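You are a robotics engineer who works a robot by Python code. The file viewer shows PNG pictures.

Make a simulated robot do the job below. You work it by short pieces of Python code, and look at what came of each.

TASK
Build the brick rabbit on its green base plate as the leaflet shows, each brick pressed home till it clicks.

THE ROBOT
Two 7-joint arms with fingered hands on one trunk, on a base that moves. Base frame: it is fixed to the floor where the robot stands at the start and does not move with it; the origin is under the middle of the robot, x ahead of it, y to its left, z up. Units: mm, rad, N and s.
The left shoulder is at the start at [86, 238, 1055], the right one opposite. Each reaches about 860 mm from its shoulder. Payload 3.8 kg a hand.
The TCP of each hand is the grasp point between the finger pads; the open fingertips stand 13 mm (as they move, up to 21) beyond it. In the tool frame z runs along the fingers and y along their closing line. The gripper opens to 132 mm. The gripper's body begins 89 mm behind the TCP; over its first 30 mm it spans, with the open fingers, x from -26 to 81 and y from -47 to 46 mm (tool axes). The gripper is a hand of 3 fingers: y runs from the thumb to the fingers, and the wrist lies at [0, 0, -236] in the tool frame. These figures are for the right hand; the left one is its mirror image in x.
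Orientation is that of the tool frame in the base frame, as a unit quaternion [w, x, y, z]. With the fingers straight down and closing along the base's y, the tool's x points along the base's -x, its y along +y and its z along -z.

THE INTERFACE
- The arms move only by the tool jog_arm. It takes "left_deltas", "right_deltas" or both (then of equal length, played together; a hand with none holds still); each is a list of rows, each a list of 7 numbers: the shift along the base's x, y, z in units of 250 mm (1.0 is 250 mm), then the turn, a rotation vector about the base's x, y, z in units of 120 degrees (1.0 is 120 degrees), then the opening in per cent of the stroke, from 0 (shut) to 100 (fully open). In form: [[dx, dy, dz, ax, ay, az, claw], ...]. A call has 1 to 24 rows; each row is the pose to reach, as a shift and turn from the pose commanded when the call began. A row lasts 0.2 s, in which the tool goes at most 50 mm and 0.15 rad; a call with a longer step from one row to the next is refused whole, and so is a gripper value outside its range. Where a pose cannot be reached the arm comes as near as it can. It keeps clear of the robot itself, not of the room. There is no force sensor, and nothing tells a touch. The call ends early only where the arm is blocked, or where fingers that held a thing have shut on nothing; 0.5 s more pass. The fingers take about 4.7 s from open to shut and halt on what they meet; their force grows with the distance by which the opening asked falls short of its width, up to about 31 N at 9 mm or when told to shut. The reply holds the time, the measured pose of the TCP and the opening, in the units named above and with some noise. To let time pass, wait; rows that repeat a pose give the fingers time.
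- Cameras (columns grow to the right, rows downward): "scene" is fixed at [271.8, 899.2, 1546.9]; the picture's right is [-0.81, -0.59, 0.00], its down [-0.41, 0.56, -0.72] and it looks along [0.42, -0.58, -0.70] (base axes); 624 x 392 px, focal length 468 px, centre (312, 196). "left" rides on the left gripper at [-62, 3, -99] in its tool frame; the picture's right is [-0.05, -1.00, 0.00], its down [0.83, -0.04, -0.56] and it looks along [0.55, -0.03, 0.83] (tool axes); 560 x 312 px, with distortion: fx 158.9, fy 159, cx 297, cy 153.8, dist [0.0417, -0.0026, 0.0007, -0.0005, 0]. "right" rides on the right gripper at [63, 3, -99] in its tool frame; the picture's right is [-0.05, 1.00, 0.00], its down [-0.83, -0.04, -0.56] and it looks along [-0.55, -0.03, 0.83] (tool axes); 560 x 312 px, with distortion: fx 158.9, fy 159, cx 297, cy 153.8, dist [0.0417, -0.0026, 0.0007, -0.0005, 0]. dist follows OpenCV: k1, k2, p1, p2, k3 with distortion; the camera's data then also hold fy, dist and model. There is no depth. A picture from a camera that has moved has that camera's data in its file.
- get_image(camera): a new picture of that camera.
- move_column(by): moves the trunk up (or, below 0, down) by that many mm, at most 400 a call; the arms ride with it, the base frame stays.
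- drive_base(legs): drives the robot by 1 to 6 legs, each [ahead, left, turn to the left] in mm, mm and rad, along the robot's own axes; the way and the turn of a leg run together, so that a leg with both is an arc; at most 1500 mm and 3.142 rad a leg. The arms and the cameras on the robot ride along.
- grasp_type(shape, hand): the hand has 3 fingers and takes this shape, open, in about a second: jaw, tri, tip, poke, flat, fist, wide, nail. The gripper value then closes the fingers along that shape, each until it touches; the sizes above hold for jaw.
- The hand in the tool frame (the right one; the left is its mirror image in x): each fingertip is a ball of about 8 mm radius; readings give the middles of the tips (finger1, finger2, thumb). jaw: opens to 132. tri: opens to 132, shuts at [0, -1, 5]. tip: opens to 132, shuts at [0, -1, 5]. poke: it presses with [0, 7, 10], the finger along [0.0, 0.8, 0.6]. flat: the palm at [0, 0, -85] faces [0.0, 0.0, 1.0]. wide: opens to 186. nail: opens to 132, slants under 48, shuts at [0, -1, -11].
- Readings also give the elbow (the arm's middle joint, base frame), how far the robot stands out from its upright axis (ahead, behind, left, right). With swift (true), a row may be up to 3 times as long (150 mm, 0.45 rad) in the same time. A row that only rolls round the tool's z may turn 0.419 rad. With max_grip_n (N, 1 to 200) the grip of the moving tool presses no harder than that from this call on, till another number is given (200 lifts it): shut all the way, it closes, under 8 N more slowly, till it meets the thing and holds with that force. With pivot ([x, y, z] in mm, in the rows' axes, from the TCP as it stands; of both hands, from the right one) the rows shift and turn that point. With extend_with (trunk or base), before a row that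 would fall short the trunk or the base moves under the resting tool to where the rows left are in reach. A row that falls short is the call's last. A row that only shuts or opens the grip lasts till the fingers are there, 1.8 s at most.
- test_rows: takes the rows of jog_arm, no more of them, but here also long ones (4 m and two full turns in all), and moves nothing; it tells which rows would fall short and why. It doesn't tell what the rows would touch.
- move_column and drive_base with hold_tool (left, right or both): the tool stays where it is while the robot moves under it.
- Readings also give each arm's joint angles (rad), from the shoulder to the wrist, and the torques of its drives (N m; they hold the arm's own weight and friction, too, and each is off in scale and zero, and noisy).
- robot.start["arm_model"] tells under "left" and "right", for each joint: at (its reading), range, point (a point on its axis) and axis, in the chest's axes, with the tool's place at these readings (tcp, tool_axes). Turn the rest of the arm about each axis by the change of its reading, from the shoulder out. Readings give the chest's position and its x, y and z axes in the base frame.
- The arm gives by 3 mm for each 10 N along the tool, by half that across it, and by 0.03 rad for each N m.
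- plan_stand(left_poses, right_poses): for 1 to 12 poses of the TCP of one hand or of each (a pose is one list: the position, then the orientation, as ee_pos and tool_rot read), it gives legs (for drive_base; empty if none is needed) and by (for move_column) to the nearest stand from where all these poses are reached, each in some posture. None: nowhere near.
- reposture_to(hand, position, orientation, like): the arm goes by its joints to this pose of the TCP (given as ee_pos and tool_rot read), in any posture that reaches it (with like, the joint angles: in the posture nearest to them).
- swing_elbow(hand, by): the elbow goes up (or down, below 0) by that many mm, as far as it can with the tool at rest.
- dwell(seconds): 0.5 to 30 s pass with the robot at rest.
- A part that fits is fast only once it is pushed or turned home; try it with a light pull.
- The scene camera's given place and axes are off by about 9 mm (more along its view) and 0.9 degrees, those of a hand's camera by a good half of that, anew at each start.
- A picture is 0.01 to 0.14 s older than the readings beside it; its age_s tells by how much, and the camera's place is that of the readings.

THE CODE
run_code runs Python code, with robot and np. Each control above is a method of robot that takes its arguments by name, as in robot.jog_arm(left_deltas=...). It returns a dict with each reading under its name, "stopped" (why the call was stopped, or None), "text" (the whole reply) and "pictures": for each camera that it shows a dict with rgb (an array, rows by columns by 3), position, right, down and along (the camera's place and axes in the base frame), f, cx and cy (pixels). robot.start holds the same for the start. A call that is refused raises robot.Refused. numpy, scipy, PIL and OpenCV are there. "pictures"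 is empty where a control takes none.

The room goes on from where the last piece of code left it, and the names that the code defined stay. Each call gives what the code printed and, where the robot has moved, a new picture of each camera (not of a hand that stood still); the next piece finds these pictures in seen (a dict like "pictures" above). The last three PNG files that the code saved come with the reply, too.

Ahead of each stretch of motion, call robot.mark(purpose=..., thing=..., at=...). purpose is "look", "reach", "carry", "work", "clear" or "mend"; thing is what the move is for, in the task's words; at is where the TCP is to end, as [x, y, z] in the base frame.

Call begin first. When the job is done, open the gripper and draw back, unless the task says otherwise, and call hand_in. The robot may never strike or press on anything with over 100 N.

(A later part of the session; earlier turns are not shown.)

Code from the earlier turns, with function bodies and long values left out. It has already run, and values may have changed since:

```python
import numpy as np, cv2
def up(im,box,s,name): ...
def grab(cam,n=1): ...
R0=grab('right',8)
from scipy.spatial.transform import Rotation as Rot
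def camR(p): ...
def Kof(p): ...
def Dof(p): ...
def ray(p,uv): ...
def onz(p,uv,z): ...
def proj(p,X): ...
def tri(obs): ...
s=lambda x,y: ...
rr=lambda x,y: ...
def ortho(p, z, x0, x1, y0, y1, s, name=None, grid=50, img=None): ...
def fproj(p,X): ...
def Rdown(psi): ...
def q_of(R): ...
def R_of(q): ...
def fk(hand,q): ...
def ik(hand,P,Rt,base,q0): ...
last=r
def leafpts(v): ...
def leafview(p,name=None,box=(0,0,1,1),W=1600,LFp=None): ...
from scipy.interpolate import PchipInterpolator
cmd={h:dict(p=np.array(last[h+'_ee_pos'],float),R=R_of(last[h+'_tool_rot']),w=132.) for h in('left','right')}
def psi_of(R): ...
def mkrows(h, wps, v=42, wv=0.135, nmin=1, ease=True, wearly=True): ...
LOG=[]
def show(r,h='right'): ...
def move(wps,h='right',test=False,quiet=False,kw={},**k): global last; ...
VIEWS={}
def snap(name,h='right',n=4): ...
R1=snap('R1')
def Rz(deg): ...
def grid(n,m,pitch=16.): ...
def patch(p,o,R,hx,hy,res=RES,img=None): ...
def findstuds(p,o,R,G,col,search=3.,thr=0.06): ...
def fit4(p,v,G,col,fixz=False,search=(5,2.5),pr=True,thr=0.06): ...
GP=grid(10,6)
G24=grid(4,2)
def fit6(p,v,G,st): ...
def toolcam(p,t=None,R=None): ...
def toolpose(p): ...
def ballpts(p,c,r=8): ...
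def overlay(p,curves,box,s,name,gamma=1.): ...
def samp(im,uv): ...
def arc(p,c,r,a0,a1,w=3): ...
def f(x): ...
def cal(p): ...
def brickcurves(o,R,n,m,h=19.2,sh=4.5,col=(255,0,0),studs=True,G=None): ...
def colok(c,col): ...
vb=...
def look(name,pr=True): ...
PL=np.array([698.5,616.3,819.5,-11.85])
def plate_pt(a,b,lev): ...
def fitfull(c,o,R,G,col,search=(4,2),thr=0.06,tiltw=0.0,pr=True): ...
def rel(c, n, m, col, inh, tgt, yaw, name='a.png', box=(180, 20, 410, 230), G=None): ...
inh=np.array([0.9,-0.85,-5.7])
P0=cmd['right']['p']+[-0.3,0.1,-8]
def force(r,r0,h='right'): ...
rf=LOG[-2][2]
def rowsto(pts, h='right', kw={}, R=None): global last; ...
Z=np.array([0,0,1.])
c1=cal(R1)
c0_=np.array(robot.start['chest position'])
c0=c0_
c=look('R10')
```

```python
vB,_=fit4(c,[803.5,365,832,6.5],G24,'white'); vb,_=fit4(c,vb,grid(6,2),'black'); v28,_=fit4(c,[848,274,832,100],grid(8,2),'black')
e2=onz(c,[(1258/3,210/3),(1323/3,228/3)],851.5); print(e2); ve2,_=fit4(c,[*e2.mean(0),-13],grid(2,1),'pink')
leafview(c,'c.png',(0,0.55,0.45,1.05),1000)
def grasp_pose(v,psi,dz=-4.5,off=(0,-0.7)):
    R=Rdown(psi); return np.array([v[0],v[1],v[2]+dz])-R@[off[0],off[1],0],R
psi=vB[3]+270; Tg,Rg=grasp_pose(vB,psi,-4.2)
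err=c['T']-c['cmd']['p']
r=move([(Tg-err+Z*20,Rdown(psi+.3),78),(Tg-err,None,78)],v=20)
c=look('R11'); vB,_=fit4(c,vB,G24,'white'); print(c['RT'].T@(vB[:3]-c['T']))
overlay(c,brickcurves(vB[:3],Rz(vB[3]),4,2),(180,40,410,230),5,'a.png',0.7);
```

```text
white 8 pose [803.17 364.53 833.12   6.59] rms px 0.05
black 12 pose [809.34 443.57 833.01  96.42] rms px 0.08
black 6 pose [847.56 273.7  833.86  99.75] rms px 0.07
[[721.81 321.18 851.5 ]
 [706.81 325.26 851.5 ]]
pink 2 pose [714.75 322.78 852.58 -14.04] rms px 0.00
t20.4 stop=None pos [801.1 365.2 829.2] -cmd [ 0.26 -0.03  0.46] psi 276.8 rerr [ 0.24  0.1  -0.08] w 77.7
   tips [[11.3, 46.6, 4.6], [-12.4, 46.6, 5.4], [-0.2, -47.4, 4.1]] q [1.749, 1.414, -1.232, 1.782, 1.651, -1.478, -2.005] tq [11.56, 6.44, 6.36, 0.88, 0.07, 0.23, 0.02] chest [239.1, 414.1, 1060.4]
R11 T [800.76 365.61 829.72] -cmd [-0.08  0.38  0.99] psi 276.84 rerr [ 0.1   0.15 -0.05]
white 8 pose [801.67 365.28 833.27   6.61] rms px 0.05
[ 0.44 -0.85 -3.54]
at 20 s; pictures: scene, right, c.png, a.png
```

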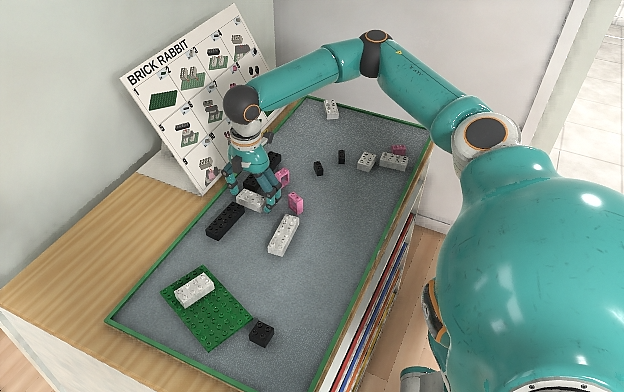

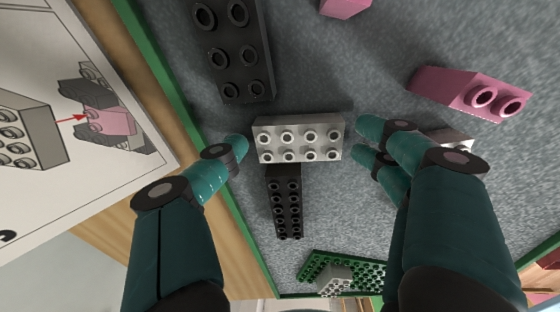

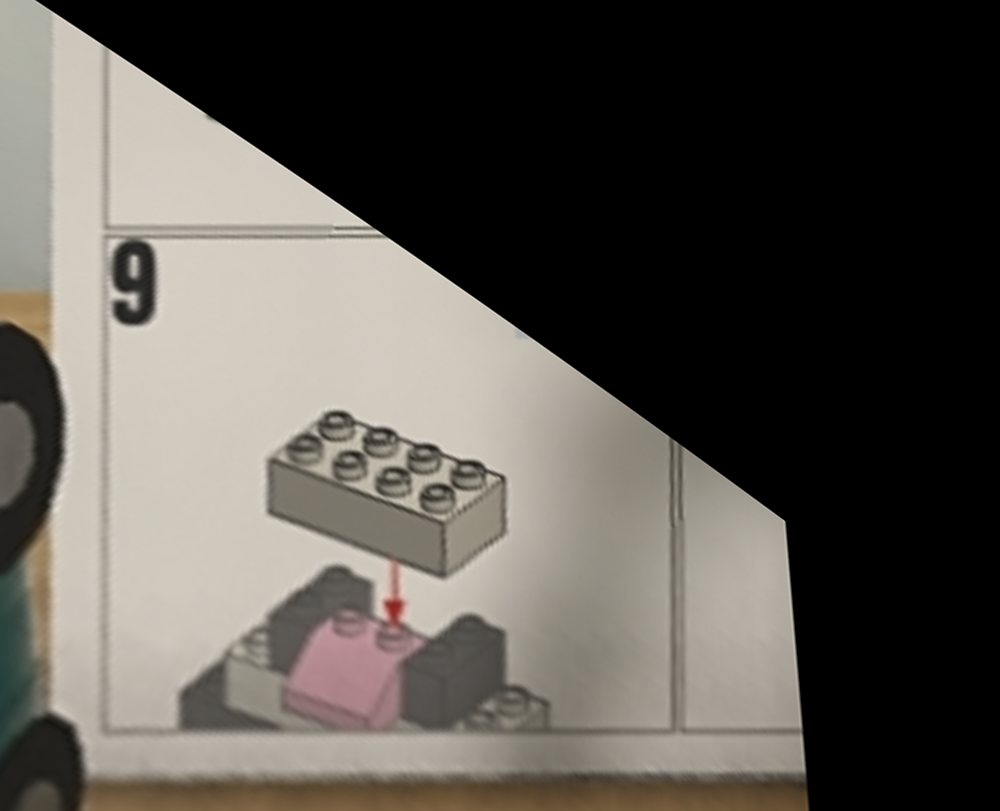

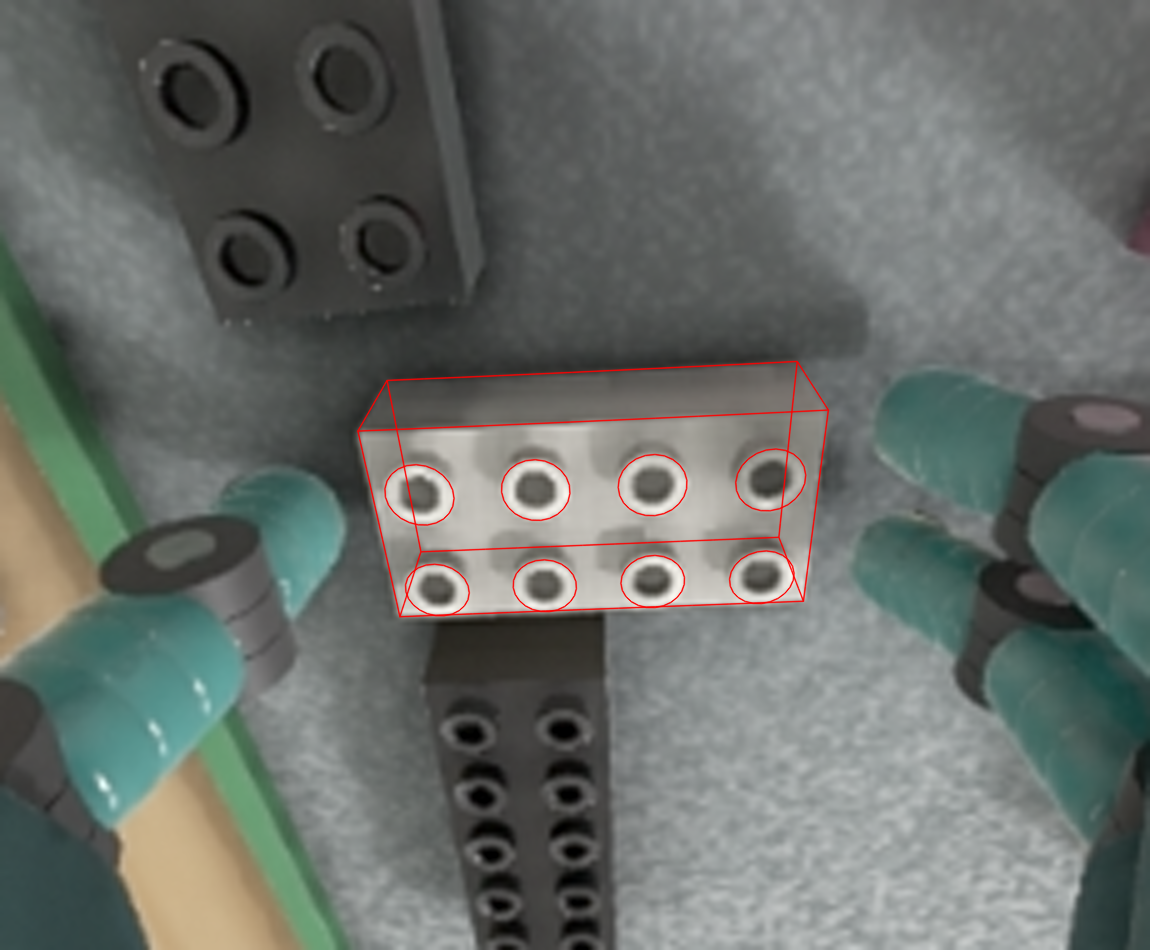

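```python
def inhand(c,n,m,col,inh,G=None,tiltw=0.02):
    ob,Rb,_=fitfull(c,c['T']+c['RT']@inh,c['RT']@np.diag([1,-1,-1.]),grid(n,m) if G is None else G,col,tiltw=tiltw)
    ih=c['RT'].T@(ob-c['T']); Rh=c['RT'].T@Rb
    print('  in hand',ih,np.degrees(Rot.from_matrix(Rh@np.diag([1,-1,-1.])).as_rotvec())); return ih,Rh
r=move([(None,None,0)])
c=look('R12'); inh,Rh=inhand(c,2,4,'white',np.array([0.4,-0.9,-4.5]))
assert 54<r['right_gripper_width']<66
PL[:]=[698.0,616.4,819.8,-11.95]
Rt=Rdown(168.05); T=plate_pt(-32,0,1)-Rt@inh
robot.mark(purpose='carry',thing='second white 2x4 brick (foot)',at=T.tolist())
r=move([(cmd['right']['p']+Z*32,None,0),([725,510,915],Rdown(176),0)],v=[20,40])
c=look('R13'); leafview(c,'a.png',(-.02,0.2,1.02,1.02),1800);
```

```text
t21.8 stop=None pos [801.2 364.8 829.4] -cmd [ 0.36 -0.43  0.66] psi 276.8 rerr [ 0.16  0.01 -0.08] w 56.9
   tips [[12.4, 37.8, 4.5], [-11.7, 37.2, 4.8], [-0.8, -36.6, 4.2]] q [1.747, 1.415, -1.232, 1.782, 1.651, -1.478, -2.005] tq [12.06, 5.38, 6.52, 0.62, 0.17, 0.14, 0.04] chest [239.1, 414.1, 1060.4]
R12 T [800.87 365.15 829.94] -cmd [ 0.02 -0.09  1.21] psi 276.81 rerr [ 0.12  0.11 -0.07]
  white 8 at [801.   365.09 834.  ] yaw 276.59 normal [-0.94 -0.35] rms 0.05
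  in hand [ 0.07 -0.11 -4.06] [ 1.06 -0.1   0.22]
Traceback (most recent call last):
  File "code24", line 12, in <module>
    r=move([(cmd['right']['p']+Z*32,None,0),([725,510,915],Rdown(176),0)],v=[20,40])
  File "code8", line 37, in move
    r=robot.jog_arm(**{h+'_deltas':rows},**kw); cmd[h]=end; last=r; LOG.append((h,dict(end),{a:b for a,b in r.items() if a!='pictures'}))
Refused: the rows must be a list of 1 to 24 entries
at 22 s; pictures: scene, right
```

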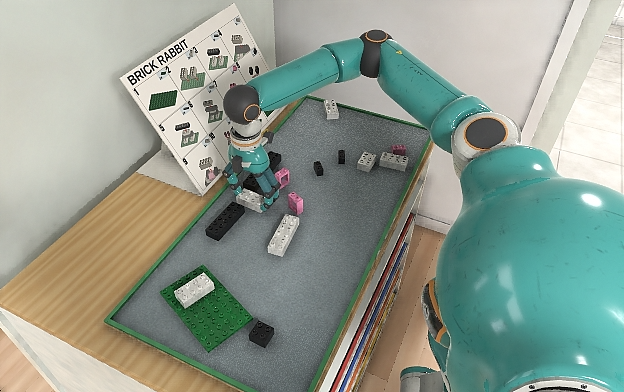

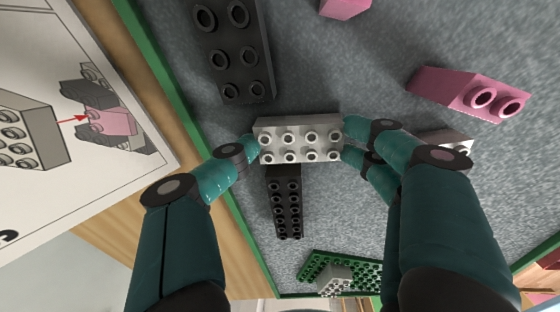

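```python
c=cal(VIEWS['R12'])
overlay(c,[(ballpts(c,c['T']+c['RT']@t),(255,0,0)) for t in c['tips']],(210,95,400,185),8,'a.png',0.7)
c=cal(VIEWS['R11'])
overlay(c,[(ballpts(c,c['T']+c['RT']@t),(255,0,0)) for t in c['tips']],(210,95,400,185),8,'b.png',0.7)
def mkrows(h,wps,v=44,wv=0.143,nmin=1,ease=True):
    c=cmd[h]; P=[c['p']];RV=[np.zeros(3)];W=[c['w']]
    for p,R,w in wps:
        P.append(np.array(p,float) if p is not None else P[-1]); RV.append(Rot.from_matrix(R@c['R'].T).as_rotvec() if R is not None else RV[-1]); W.append(w if w is not None else W[-1])
    P=np.array(P);RV=np.array(RV);W=np.array(W,float)
    vs=np.array(v if np.ndim(v) else [v]*len(wps),float)
    T=np.r_[0,np.cumsum([max(np.linalg.norm(P[i+1]-P[i])/vs[i],np.linalg.norm(RV[i+1]-RV[i])/wv,1e-3) for i in range(len(wps))])]
    f=PchipInterpolator(T,np.c_[P,RV]); tt=np.linspace(0,T[-1],2001); D=np.diff(f(tt),axis=0)
    seg=np.clip(np.searchsorted(T,tt[1:]-1e-9)-1,0,len(vs)-1)
    cost=np.r_[0,np.cumsum(np.maximum(np.linalg.norm(D[:,:3],axis=1)/vs[seg],np.linalg.norm(D[:,3:],axis=1)/wv)+1e-9)]
    e=ease and cost[-1]>1.5; n=max(nmin,int(np.ceil(cost[-1]-1e-4))+(1 if e else 0),1); wt=np.ones(n)
    if e: wt[0]=wt[-1]=0.5
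    t=np.interp(np.cumsum(wt)/wt.sum()*cost[-1],cost,tt); t[-1]=T[-1]; rows=[]
    for ti,x in zip(t,f(t)):
        i=min(np.searchsorted(T,ti-1e-9),len(W)-1)
        rows.append([*((x[:3]-c['p'])/250),*(x[3:]/np.radians(120)),float(np.clip(W[i]/1.32,0,100))])
    end=dict(p=P[-1],R=Rot.from_rotvec(RV[-1]).as_matrix()@c['R'],w=W[-1])
    return [[float(a) for a in r] for r in rows],end
rows,_=mkrows('right',[(cmd['right']['p']+Z*32,None,0),([725,510,915],Rdown(176),0)],v=[20,40]); print(np.array(rows)*[250,250,250,120,120,120,1])
```

```text
[[   0.      0.      9.36    0.      0.      0.      0.  ]
 [   0.      0.     28.07    0.      0.      0.      0.  ]
 [  -3.8     7.26   52.49    0.      0.     -5.06    0.  ]
 [  -9.57   18.26   62.48    0.      0.    -12.73    0.  ]
 [ -15.33   29.26   68.68    0.      0.    -20.39    0.  ]
 [ -21.09   40.26   73.14    0.      0.    -28.06    0.  ]
 [ -26.86   51.26   76.53    0.      0.    -35.72    0.  ]
 [ -32.62   62.26   79.16    0.      0.    -43.39    0.  ]
 [ -38.38   73.26   81.23    0.      0.    -51.06    0.  ]
 [ -44.15   84.26   82.84    0.      0.    -58.72    0.  ]
 [ -49.91   95.26   84.07    0.      0.    -66.39    0.  ]
 [ -55.67  106.26   84.99    0.      0.    -74.06    0.  ]
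 [ -61.44  117.26   85.64    0.      0.    -81.72    0.  ]
 [ -67.2   128.27   86.05    0.      0.    -89.39    0.  ]
 [ -72.96  139.27   86.24    0.      0.    -97.05    0.  ]
 [ -75.84  144.77   86.26    0.      0.   -100.89    0.  ]]
at 22 s; pictures: a.png, b.png
```

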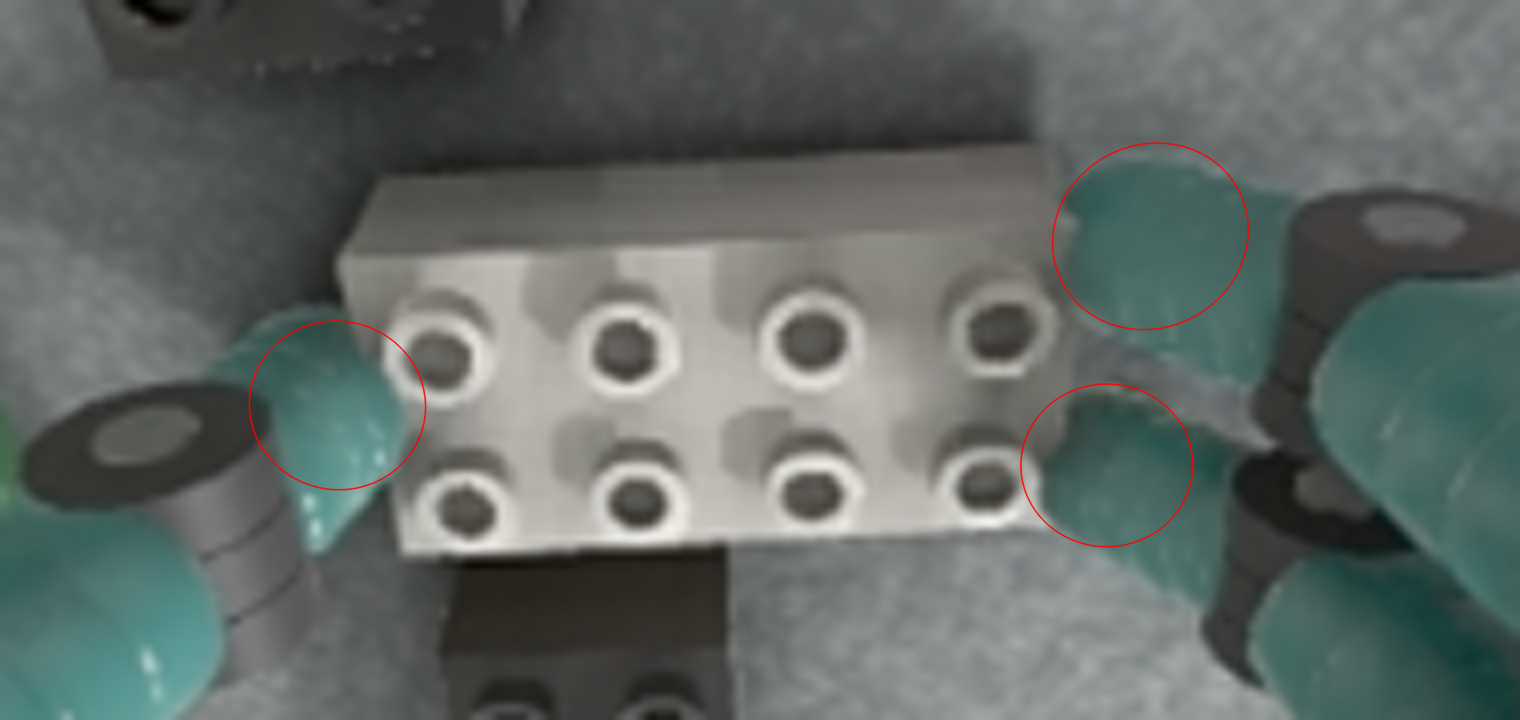

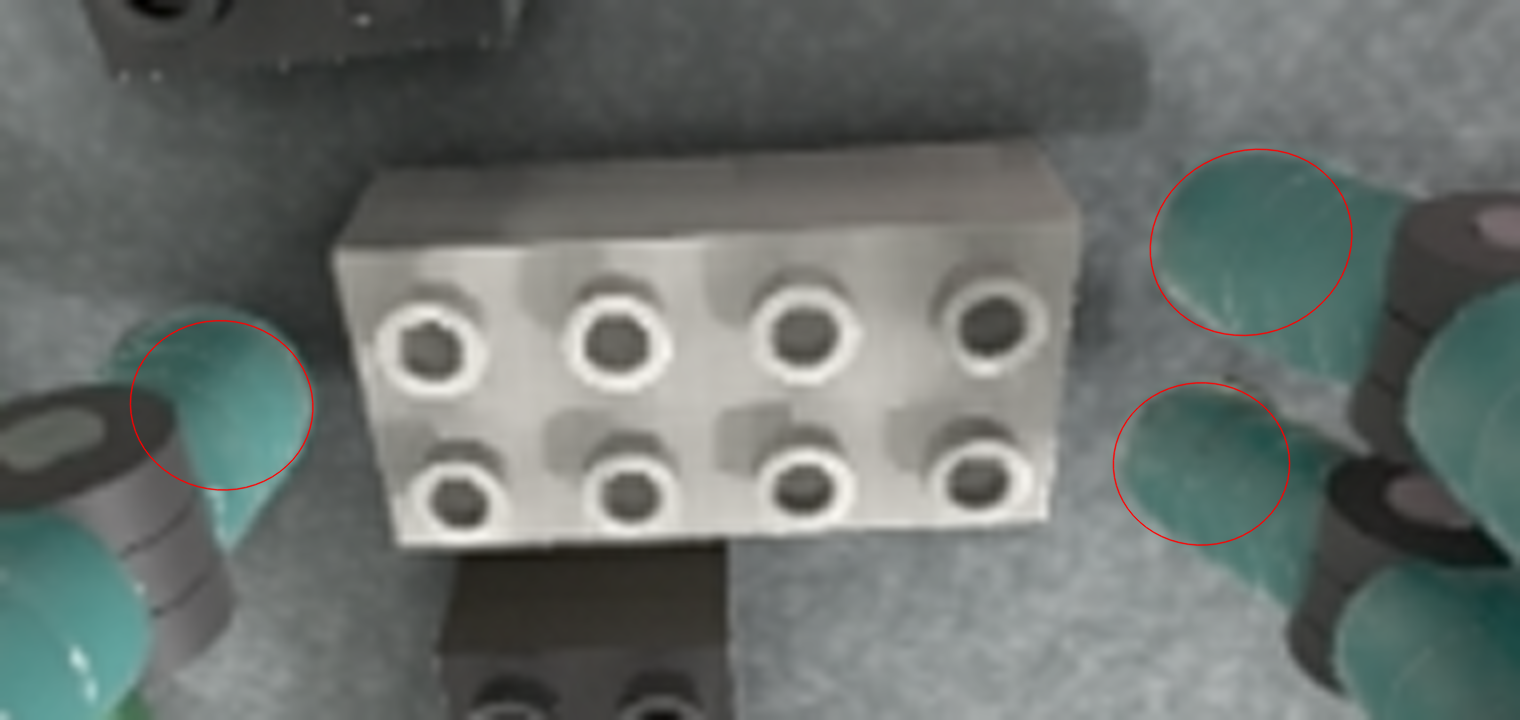

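```python
r=move([(cmd['right']['p']+Z*32,None,0),([715,525,910],Rdown(180),0)],v=[20,40])
c=look('R13'); leafview(c,'a.png',(-.02,0.2,1.02,1.02),1800); inh,Rh=inhand(c,2,4,'white',inh)
op,Rp,_=fitfull(c,PL[:3],Rz(PL[3]),GP,'green',tiltw=0.3); fitfull(c,plate_pt(32,0,1),Rz(PL[3]),grid(2,4),'white');
```

```text
t25.2 stop=None pos [715.4 525.4 910.7] -cmd [0.4 0.4 0.7] psi 179.9 rerr [-0.23 -0.   -0.11] w 56.9
   tips [[12.4, 37.8, 4.5], [-11.7, 37.2, 4.8], [-0.8, -36.6, 4.2]] q [2.08, 1.028, -1.29, 1.717, 1.754, -1.628, 0.07] tq [14.53, 3.87, 6.78, 0.12, 0.23, 0.05, -0.01] chest [239.2, 414.1, 1060.0]
R13 T [716.16 526.26 911.58] -cmd [1.16 1.26 1.58] psi 179.92 rerr [-0.03  0.02 -0.08]
  white 8 at [715.74 526.27 915.9 ] yaw 179.74 normal [-0.41  0.92] rms 0.06
  in hand [ 0.42  0.01 -4.32] [ 0.89 -0.43  0.19]
  green 32 at [697.72 617.95 821.01] yaw 348.02 normal [ 0.06 -0.31] rms 0.07
  white 4 at [728.42 611.24 841.13] yaw 347.97 normal [-2.97  0.67] rms 0.04
at 25 s; pictures: scene, right, a.png
```

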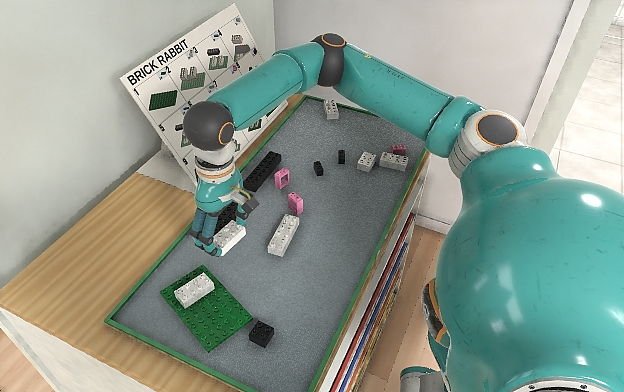

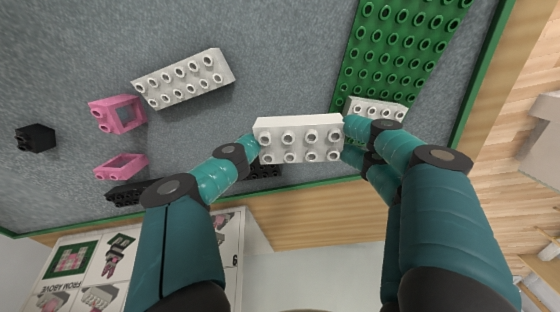

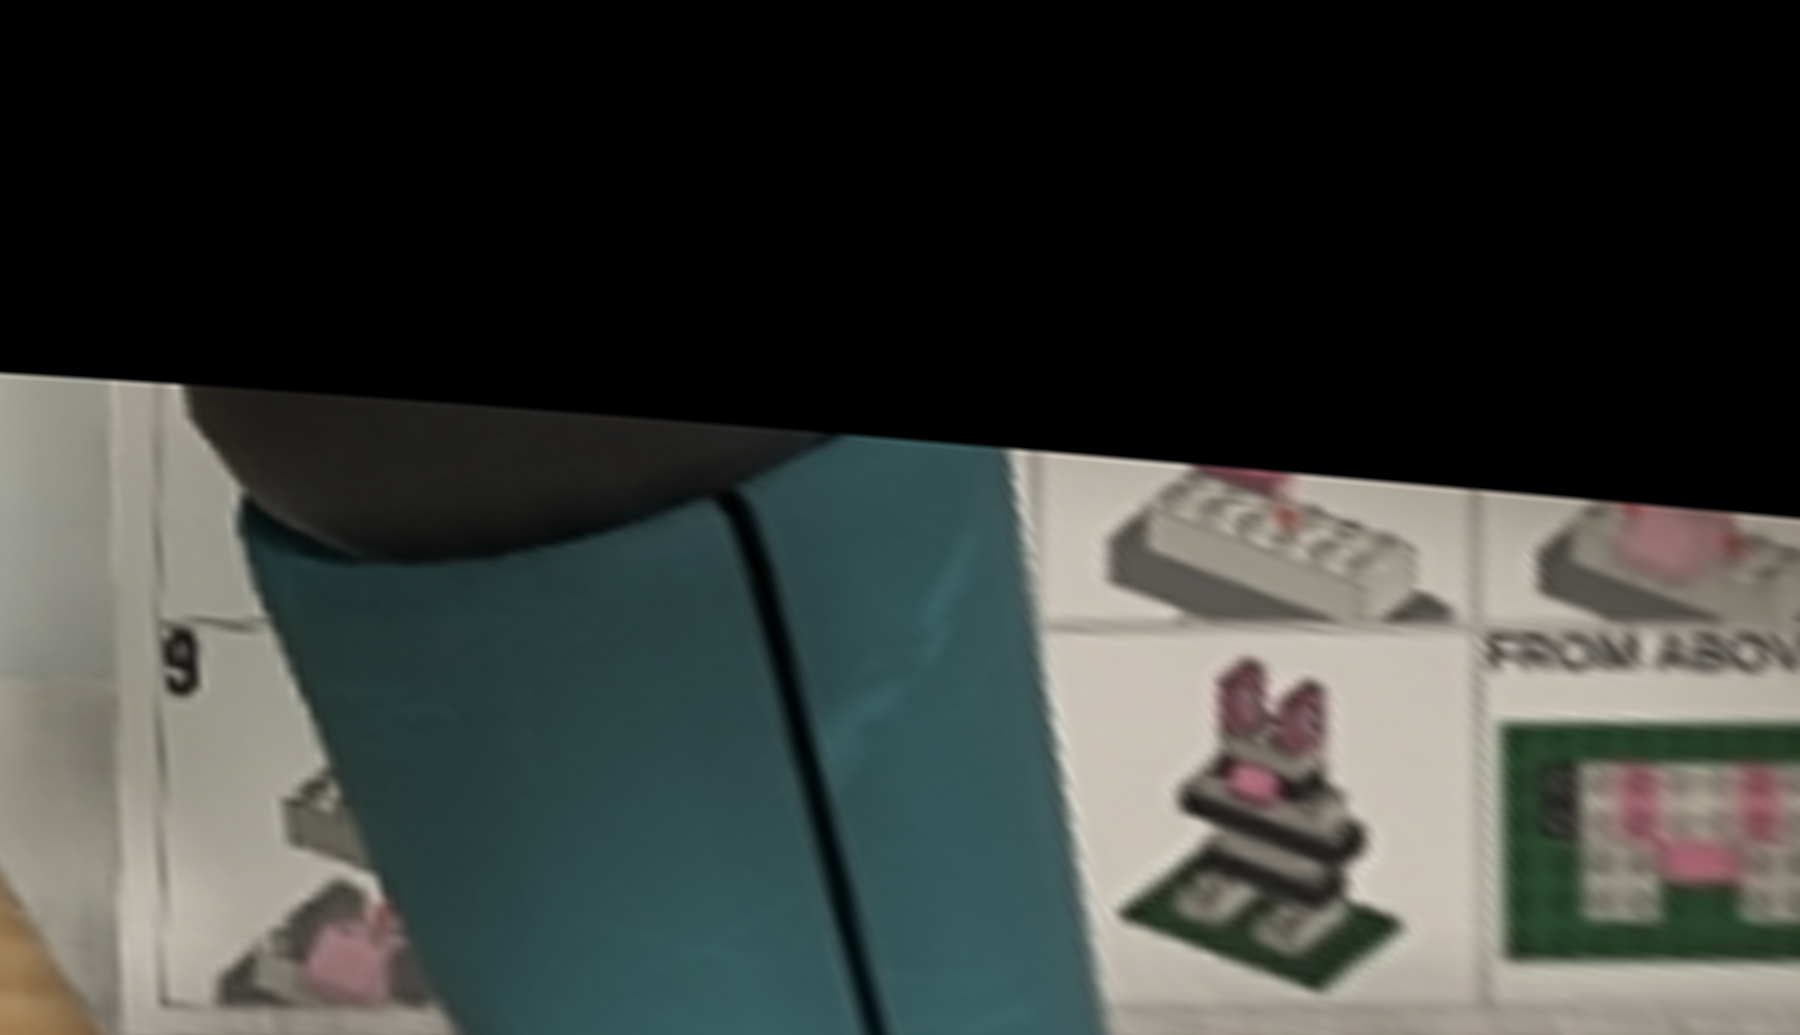

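```python
PL[:]=[697.7,616.9,820.1,-11.97]
Rt=Rdown(168.2); T=plate_pt(-32,0,1)-Rt@inh
r=move([(T+[0,-6,32],Rt,0),(T+[-0.6,-0.4,8],Rt,0)],v=[40,14])
c=look('R14'); db,e=rel(c,2,4,'white',inh,(-32,0,1),180)
o1,R1_,_=fitfull(c,plate_pt(32,0,1),Rz(PL[3]),grid(2,4),'white')
```

```text
t26.9 stop=None pos [668.2 623.1 842.8] -cmd [ 1.99  0.06 -0.18] psi 168.3 rerr [-0.01 -0.11  0.09] w 56.9
   tips [[12.4, 37.8, 4.5], [-11.7, 37.2, 4.8], [-0.8, -36.6, 4.2]] q [2.053, 0.705, -1.368, 1.543, 1.649, -1.524, 0.394] tq [16.14, 4.86, 6.6, 0.63, 0.07, 0.25, 0.06] chest [239.0, 414.0, 1060.7]
R14 T [667.82 625.58 842.6 ] -cmd [ 1.61  2.53 -0.38] psi 168.25 rerr [ 0.03 -0.1   0.05]
  green 20 at [696.84 618.21 820.18] yaw 348.02 normal [-0.04 -0.25] rms 0.10
  white 8 at [667.29 625.61 847.05] yaw 168.05 normal [-0.11  0.88] rms 0.06
  in plate frame: top off [1.55 1.22 7.65] bottom off [1.68 0.77 7.66] rot [-1.09 -0.3   0.03]  world bottom off [1.8  0.37 7.66]  in hand [ 0.51 -0.07 -4.45]
  white 8 at [727.51 611.79 839.65] yaw 347.69 normal [-0.4   0.13] rms 0.04
at 27 s; pictures: scene, right, a.png
```

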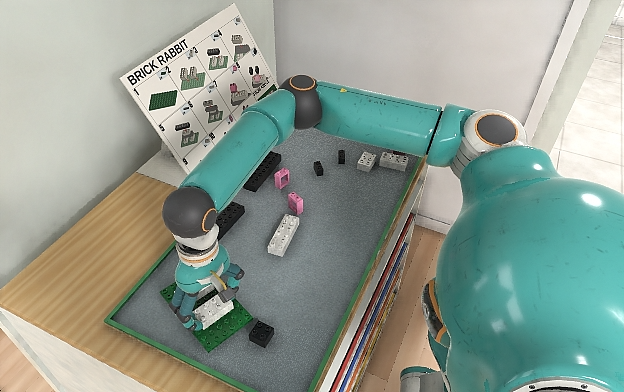

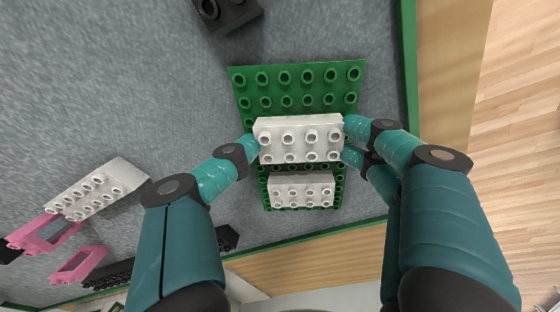

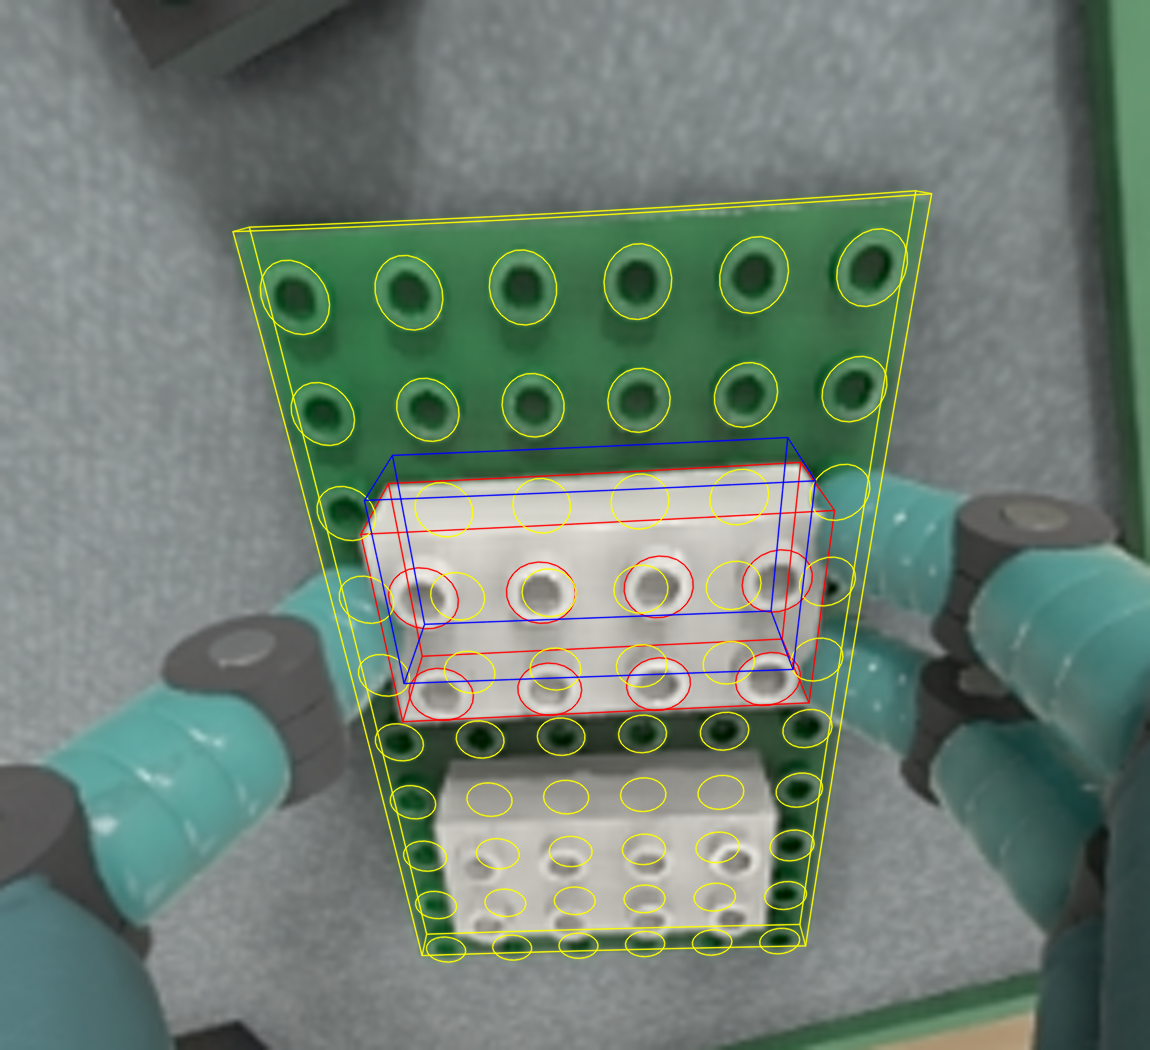

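```python
def correct(db,e,inh,to,tilt=1.0):
    # turn about the brick's bottom centre, shift so that the bottom is 'to' mm above home
    c_=cmd['right']; dR=Rot.from_rotvec(-np.radians(e)*[tilt,tilt,1]).as_matrix(); b=c_['R']@(inh+[0,0,23.7])
    P0=c_['p']+b-dR@b-db; Rn=dR@c_['R']
    move([(P0+Z*to,Rn,cmd['right']['w'])],v=8); return P0
P0=correct(db,e,inh,5.5,0.8); rf=last
c=look('R15'); db,e=rel(c,2,4,'white',inh,(-32,0,1),180)
if np.linalg.norm(db[:2])<0.9:
    P0=cmd['right']['p']-db*[.7,.7,1]
    robot.mark(purpose='work',thing='second white 2x4 brick (foot)',at=P0.tolist())
    r=rowsto([(P0+Z*z,0) for z in(3,0,-4,-8,-12,-14)]); print('F',force(last,rf))
    c=look('R16'); db,e=rel(c,2,4,'white',inh,(-32,0,1),180)
```

```text
t27.4 stop=None pos [666.3 622.1 841.3] -cmd [ 1.87 -0.27  0.48] psi 168.4 rerr [-0.09 -0.03  0.24] w 56.9
   tips [[12.4, 37.8, 4.5], [-11.7, 37.2, 4.8], [-0.8, -36.6, 4.2]] q [2.044, 0.719, -1.363, 1.567, 1.642, -1.508, 0.405] tq [15.66, 3.94, 6.77, 0.51, 0.25, 0.24, 0.02] chest [239.0, 414.0, 1060.7]
R15 T [667.17 624.16 842.71] -cmd [2.74 1.79 1.89] psi 168.32 rerr [ 0.   -0.01  0.15]
  green 20 at [697.78 618.46 821.86] yaw 348.09 normal [0.07 0.08] rms 0.08
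  white 8 at [666.66 624.13 847.16] yaw 168.11 normal [-0.01  0.02] rms 0.06
  in plate frame: top off [ 0.36 -0.92  6.06] bottom off [ 0.39 -0.89  6.06] rot [ 0.08 -0.07  0.02]  world bottom off [ 0.2  -0.94  6.06]  in hand [ 0.51 -0.07 -4.45]
at 27 s; pictures: scene, a.png
```

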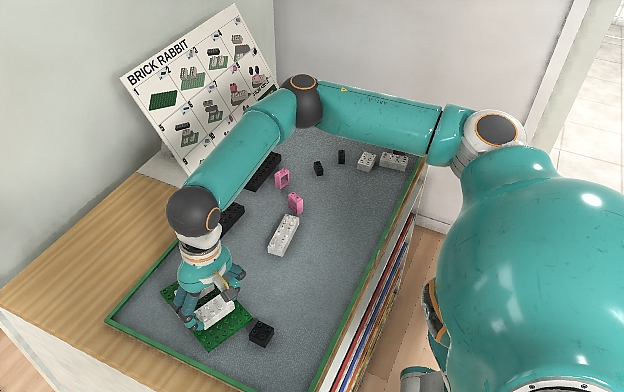

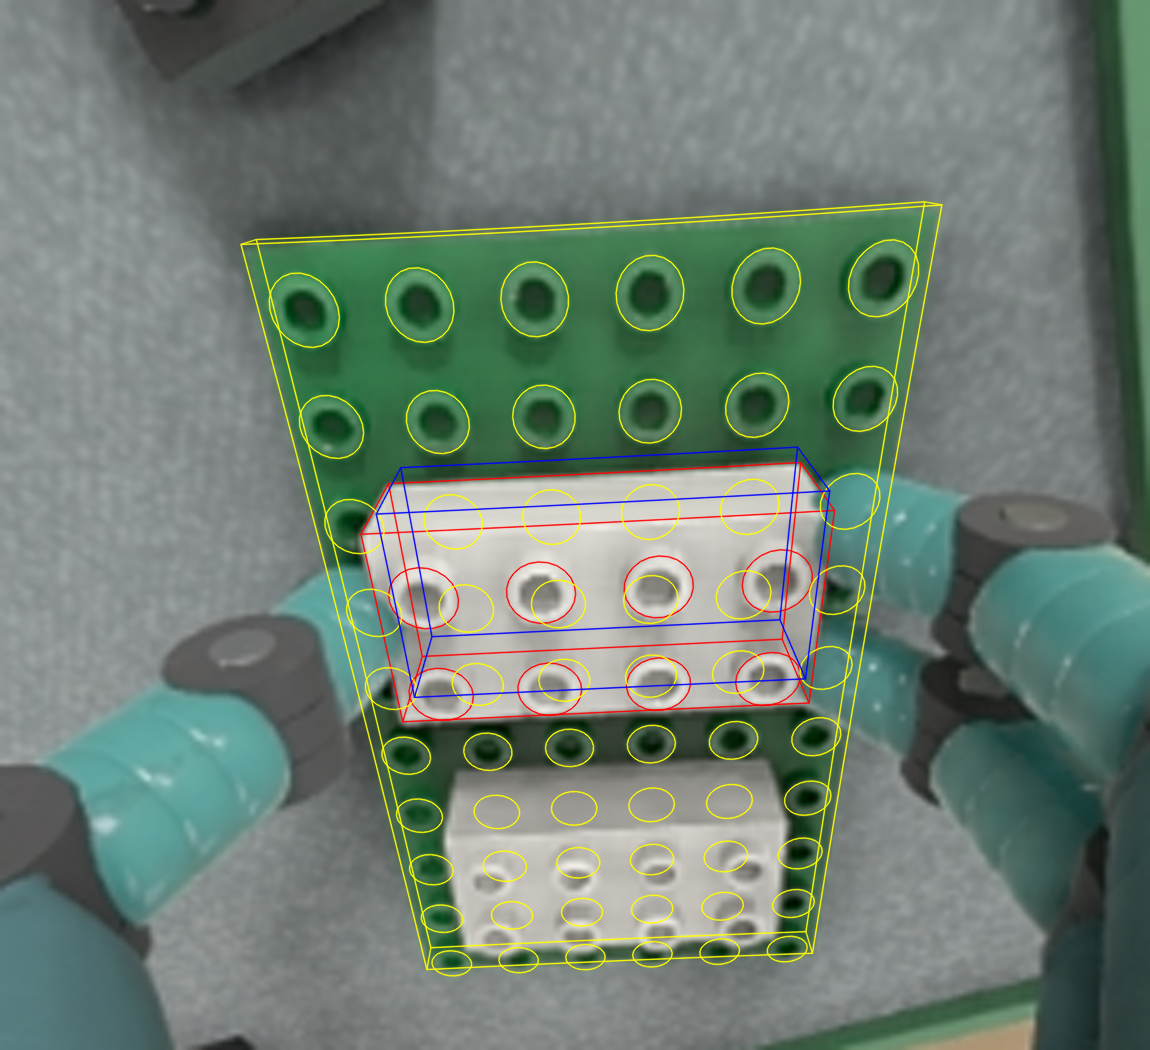

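```python
P0=cmd['right']['p']-db*[.7,.6,1]
robot.mark(purpose='work',thing='second white 2x4 brick (foot)',at=P0.tolist())
r=rowsto([(P0+Z*z,0) for z in(4.5,1,-4,-8,-12,-14)]); print('F',force(last,rf))
c=look('R16'); db,e=rel(c,2,4,'white',inh,(-32,0,1),180)
```

```text
t28.8 stop=None pos [666.2 623.7 833.6] -cmd [ 1.91  0.77 12.84] psi 168.3 rerr [ 0.24 -0.17  0.12] w 57.2
   tips [[12.3, 36.4, 4.6], [-12.1, 36.4, 5.0], [0.0, -37.5, 3.3]] q [2.028, 0.712, -1.367, 1.566, 1.623, -1.496, 0.408] tq [5.48, -0.18, -0.66, 1.09, 0.33, 0.53, 0.04] chest [238.2, 413.7, 1060.2]
F [ -0.6    1.66 -23.72]
R16 T [665.91 623.82 833.64] -cmd [ 1.62  0.89 12.88] psi 168.27 rerr [ 0.35 -0.21  0.1 ]
  green 20 at [696.72 616.61 820.32] yaw 348.09 normal [ 0.02 -0.1 ] rms 0.06
  white 8 at [665.36 623.23 839.44] yaw 167.86 normal [0.1  0.06] rms 0.03
  in plate frame: top off [-0.07  0.04 -0.1 ] bottom off [-0.08 -0.03 -0.1 ] rot [-0.17  0.04 -0.23]  world bottom off [-0.09 -0.01 -0.1 ]  in hand [ 0.43 -0.56 -5.82]
at 29 s; pictures: scene, right, a.png
```

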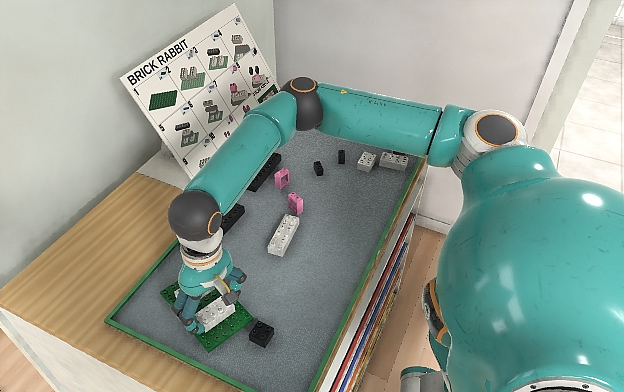

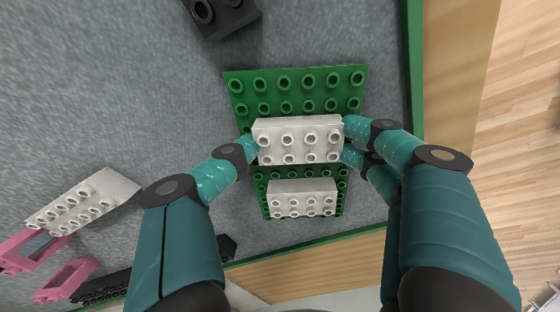

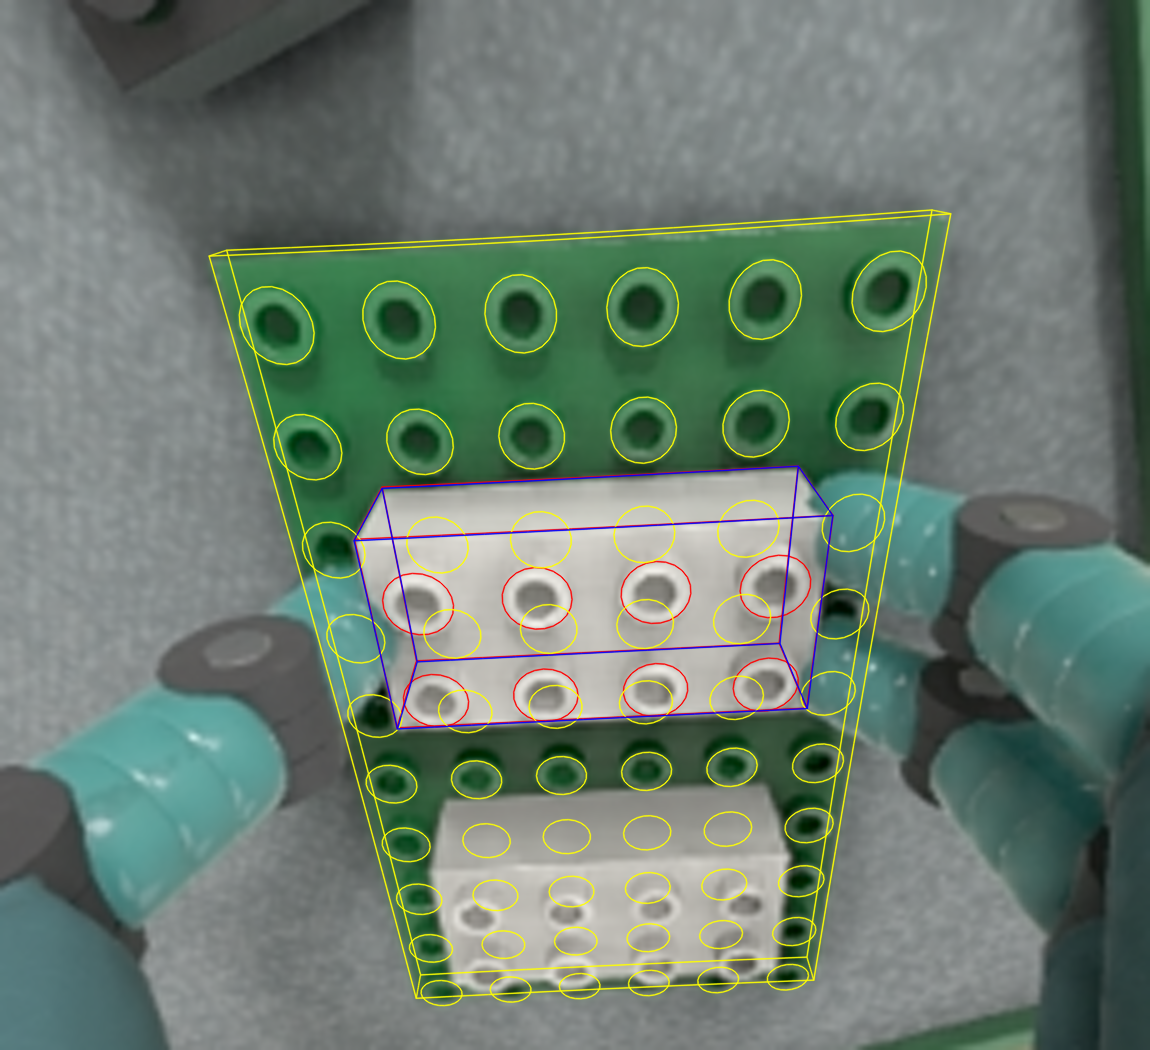

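```python
r=rowsto([(P0+Z*z,0) for z in(-8,-2,2.0)])
c=look('R17'); db,e=rel(c,2,4,'white',inh,(-32,0,1),180)
assert abs(db[2])<0.7
robot.mark(purpose='clear',thing='second white 2x4 brick (foot)',at=(P0+Z*32).tolist())
r=rowsto([(P0+Z*-1.2,0),(P0+Z*-1.2,76)])
robot.mark(purpose='reach',thing='black 2x6 brick',at=[807,445,828])
r=move([(P0+Z*30,None,76),([806.5,444.5,868],Rdown(276.6),46)],v=[25,44])
c=look('R18'); vb,_=fit4(c,vb,grid(6,2),'black'); print(c['RT'].T@(vb[:3]-c['T']))
overlay(c,brickcurves(vb[:3],Rz(vb[3]),6,2),(130,0,460,280),4,'b.png',0.7);
```

```text
t29.8 stop=None pos [665.1 623.2 836.4] -cmd [ 0.81  0.27 -0.36] psi 168.3 rerr [-0.21 -0.01  0.12] w 57.2
   tips [[12.3, 36.4, 4.6], [-12.1, 36.4, 5.0], [0.0, -37.5, 3.3]] q [2.033, 0.712, -1.36, 1.569, 1.634, -1.51, 0.41] tq [15.99, 4.81, 6.69, 0.92, 0.16, 0.19, -0.06] chest [238.1, 413.3, 1060.2]
R17 T [665.23 624.29 836.01] -cmd [ 0.94  1.36 -0.75] psi 168.29 rerr [-0.08  0.01  0.12]
  green 20 at [695.75 617.04 821.21] yaw 348.06 normal [ 0.88 -0.2 ] rms 0.07
  white 8 at [664.59 623.72 840.89] yaw 167.96 normal [ 0.62 -0.01] rms 0.06
  in plate frame: top off [-0.17  0.09 -0.03] bottom off [-0.05  0.04 -0.03] rot [-0.14 -0.29 -0.1 ]  world bottom off [-0.04  0.05 -0.02]  in hand [ 0.53 -0.62 -4.89]
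t31.2 stop=None pos [665.9 622.9 834.8] -cmd [ 1.61 -0.03  1.24] psi 168.3 rerr [-0.21 -0.01  0.12] w 75.6
   tips [[12.1, 45.3, 5.2], [-11.7, 46.0, 5.4], [-0.3, -48.6, 4.0]] q [2.03, 0.712, -1.361, 1.569, 1.628, -1.506, 0.41] tq [16.17, 3.78, 6.57, 0.8, 0.14, 0.17, 0.07] chest [238.1, 413.4, 1060.3]
t34.9 stop=None pos [807.9 444.8 866.8] -cmd [ 1.4  0.3 -1.2] psi 276.6 rerr [0.16 0.01 0.05] w 45.9
   tips [[11.7, 31.0, 5.1], [-11.2, 31.3, 4.9], [-0.5, -31.8, 3.8]] q [1.895, 1.197, -1.251, 1.6, 1.667, -1.578, -1.944] tq [14.11, 4.79, 6.85, 0.66, 0.09, 0.13, 0.06] chest [239.3, 412.4, 1062.8]
R18 T [808.76 445.93 868.12] -cmd [2.26 1.43 0.12] psi 276.66 rerr [0.1  0.09 0.06]
black 12 pose [808.71 444.97 834.15  96.69] rms px 0.08
[ 1.01  0.12 33.97]
at 35 s; pictures: scene, right, a.png, b.png
```

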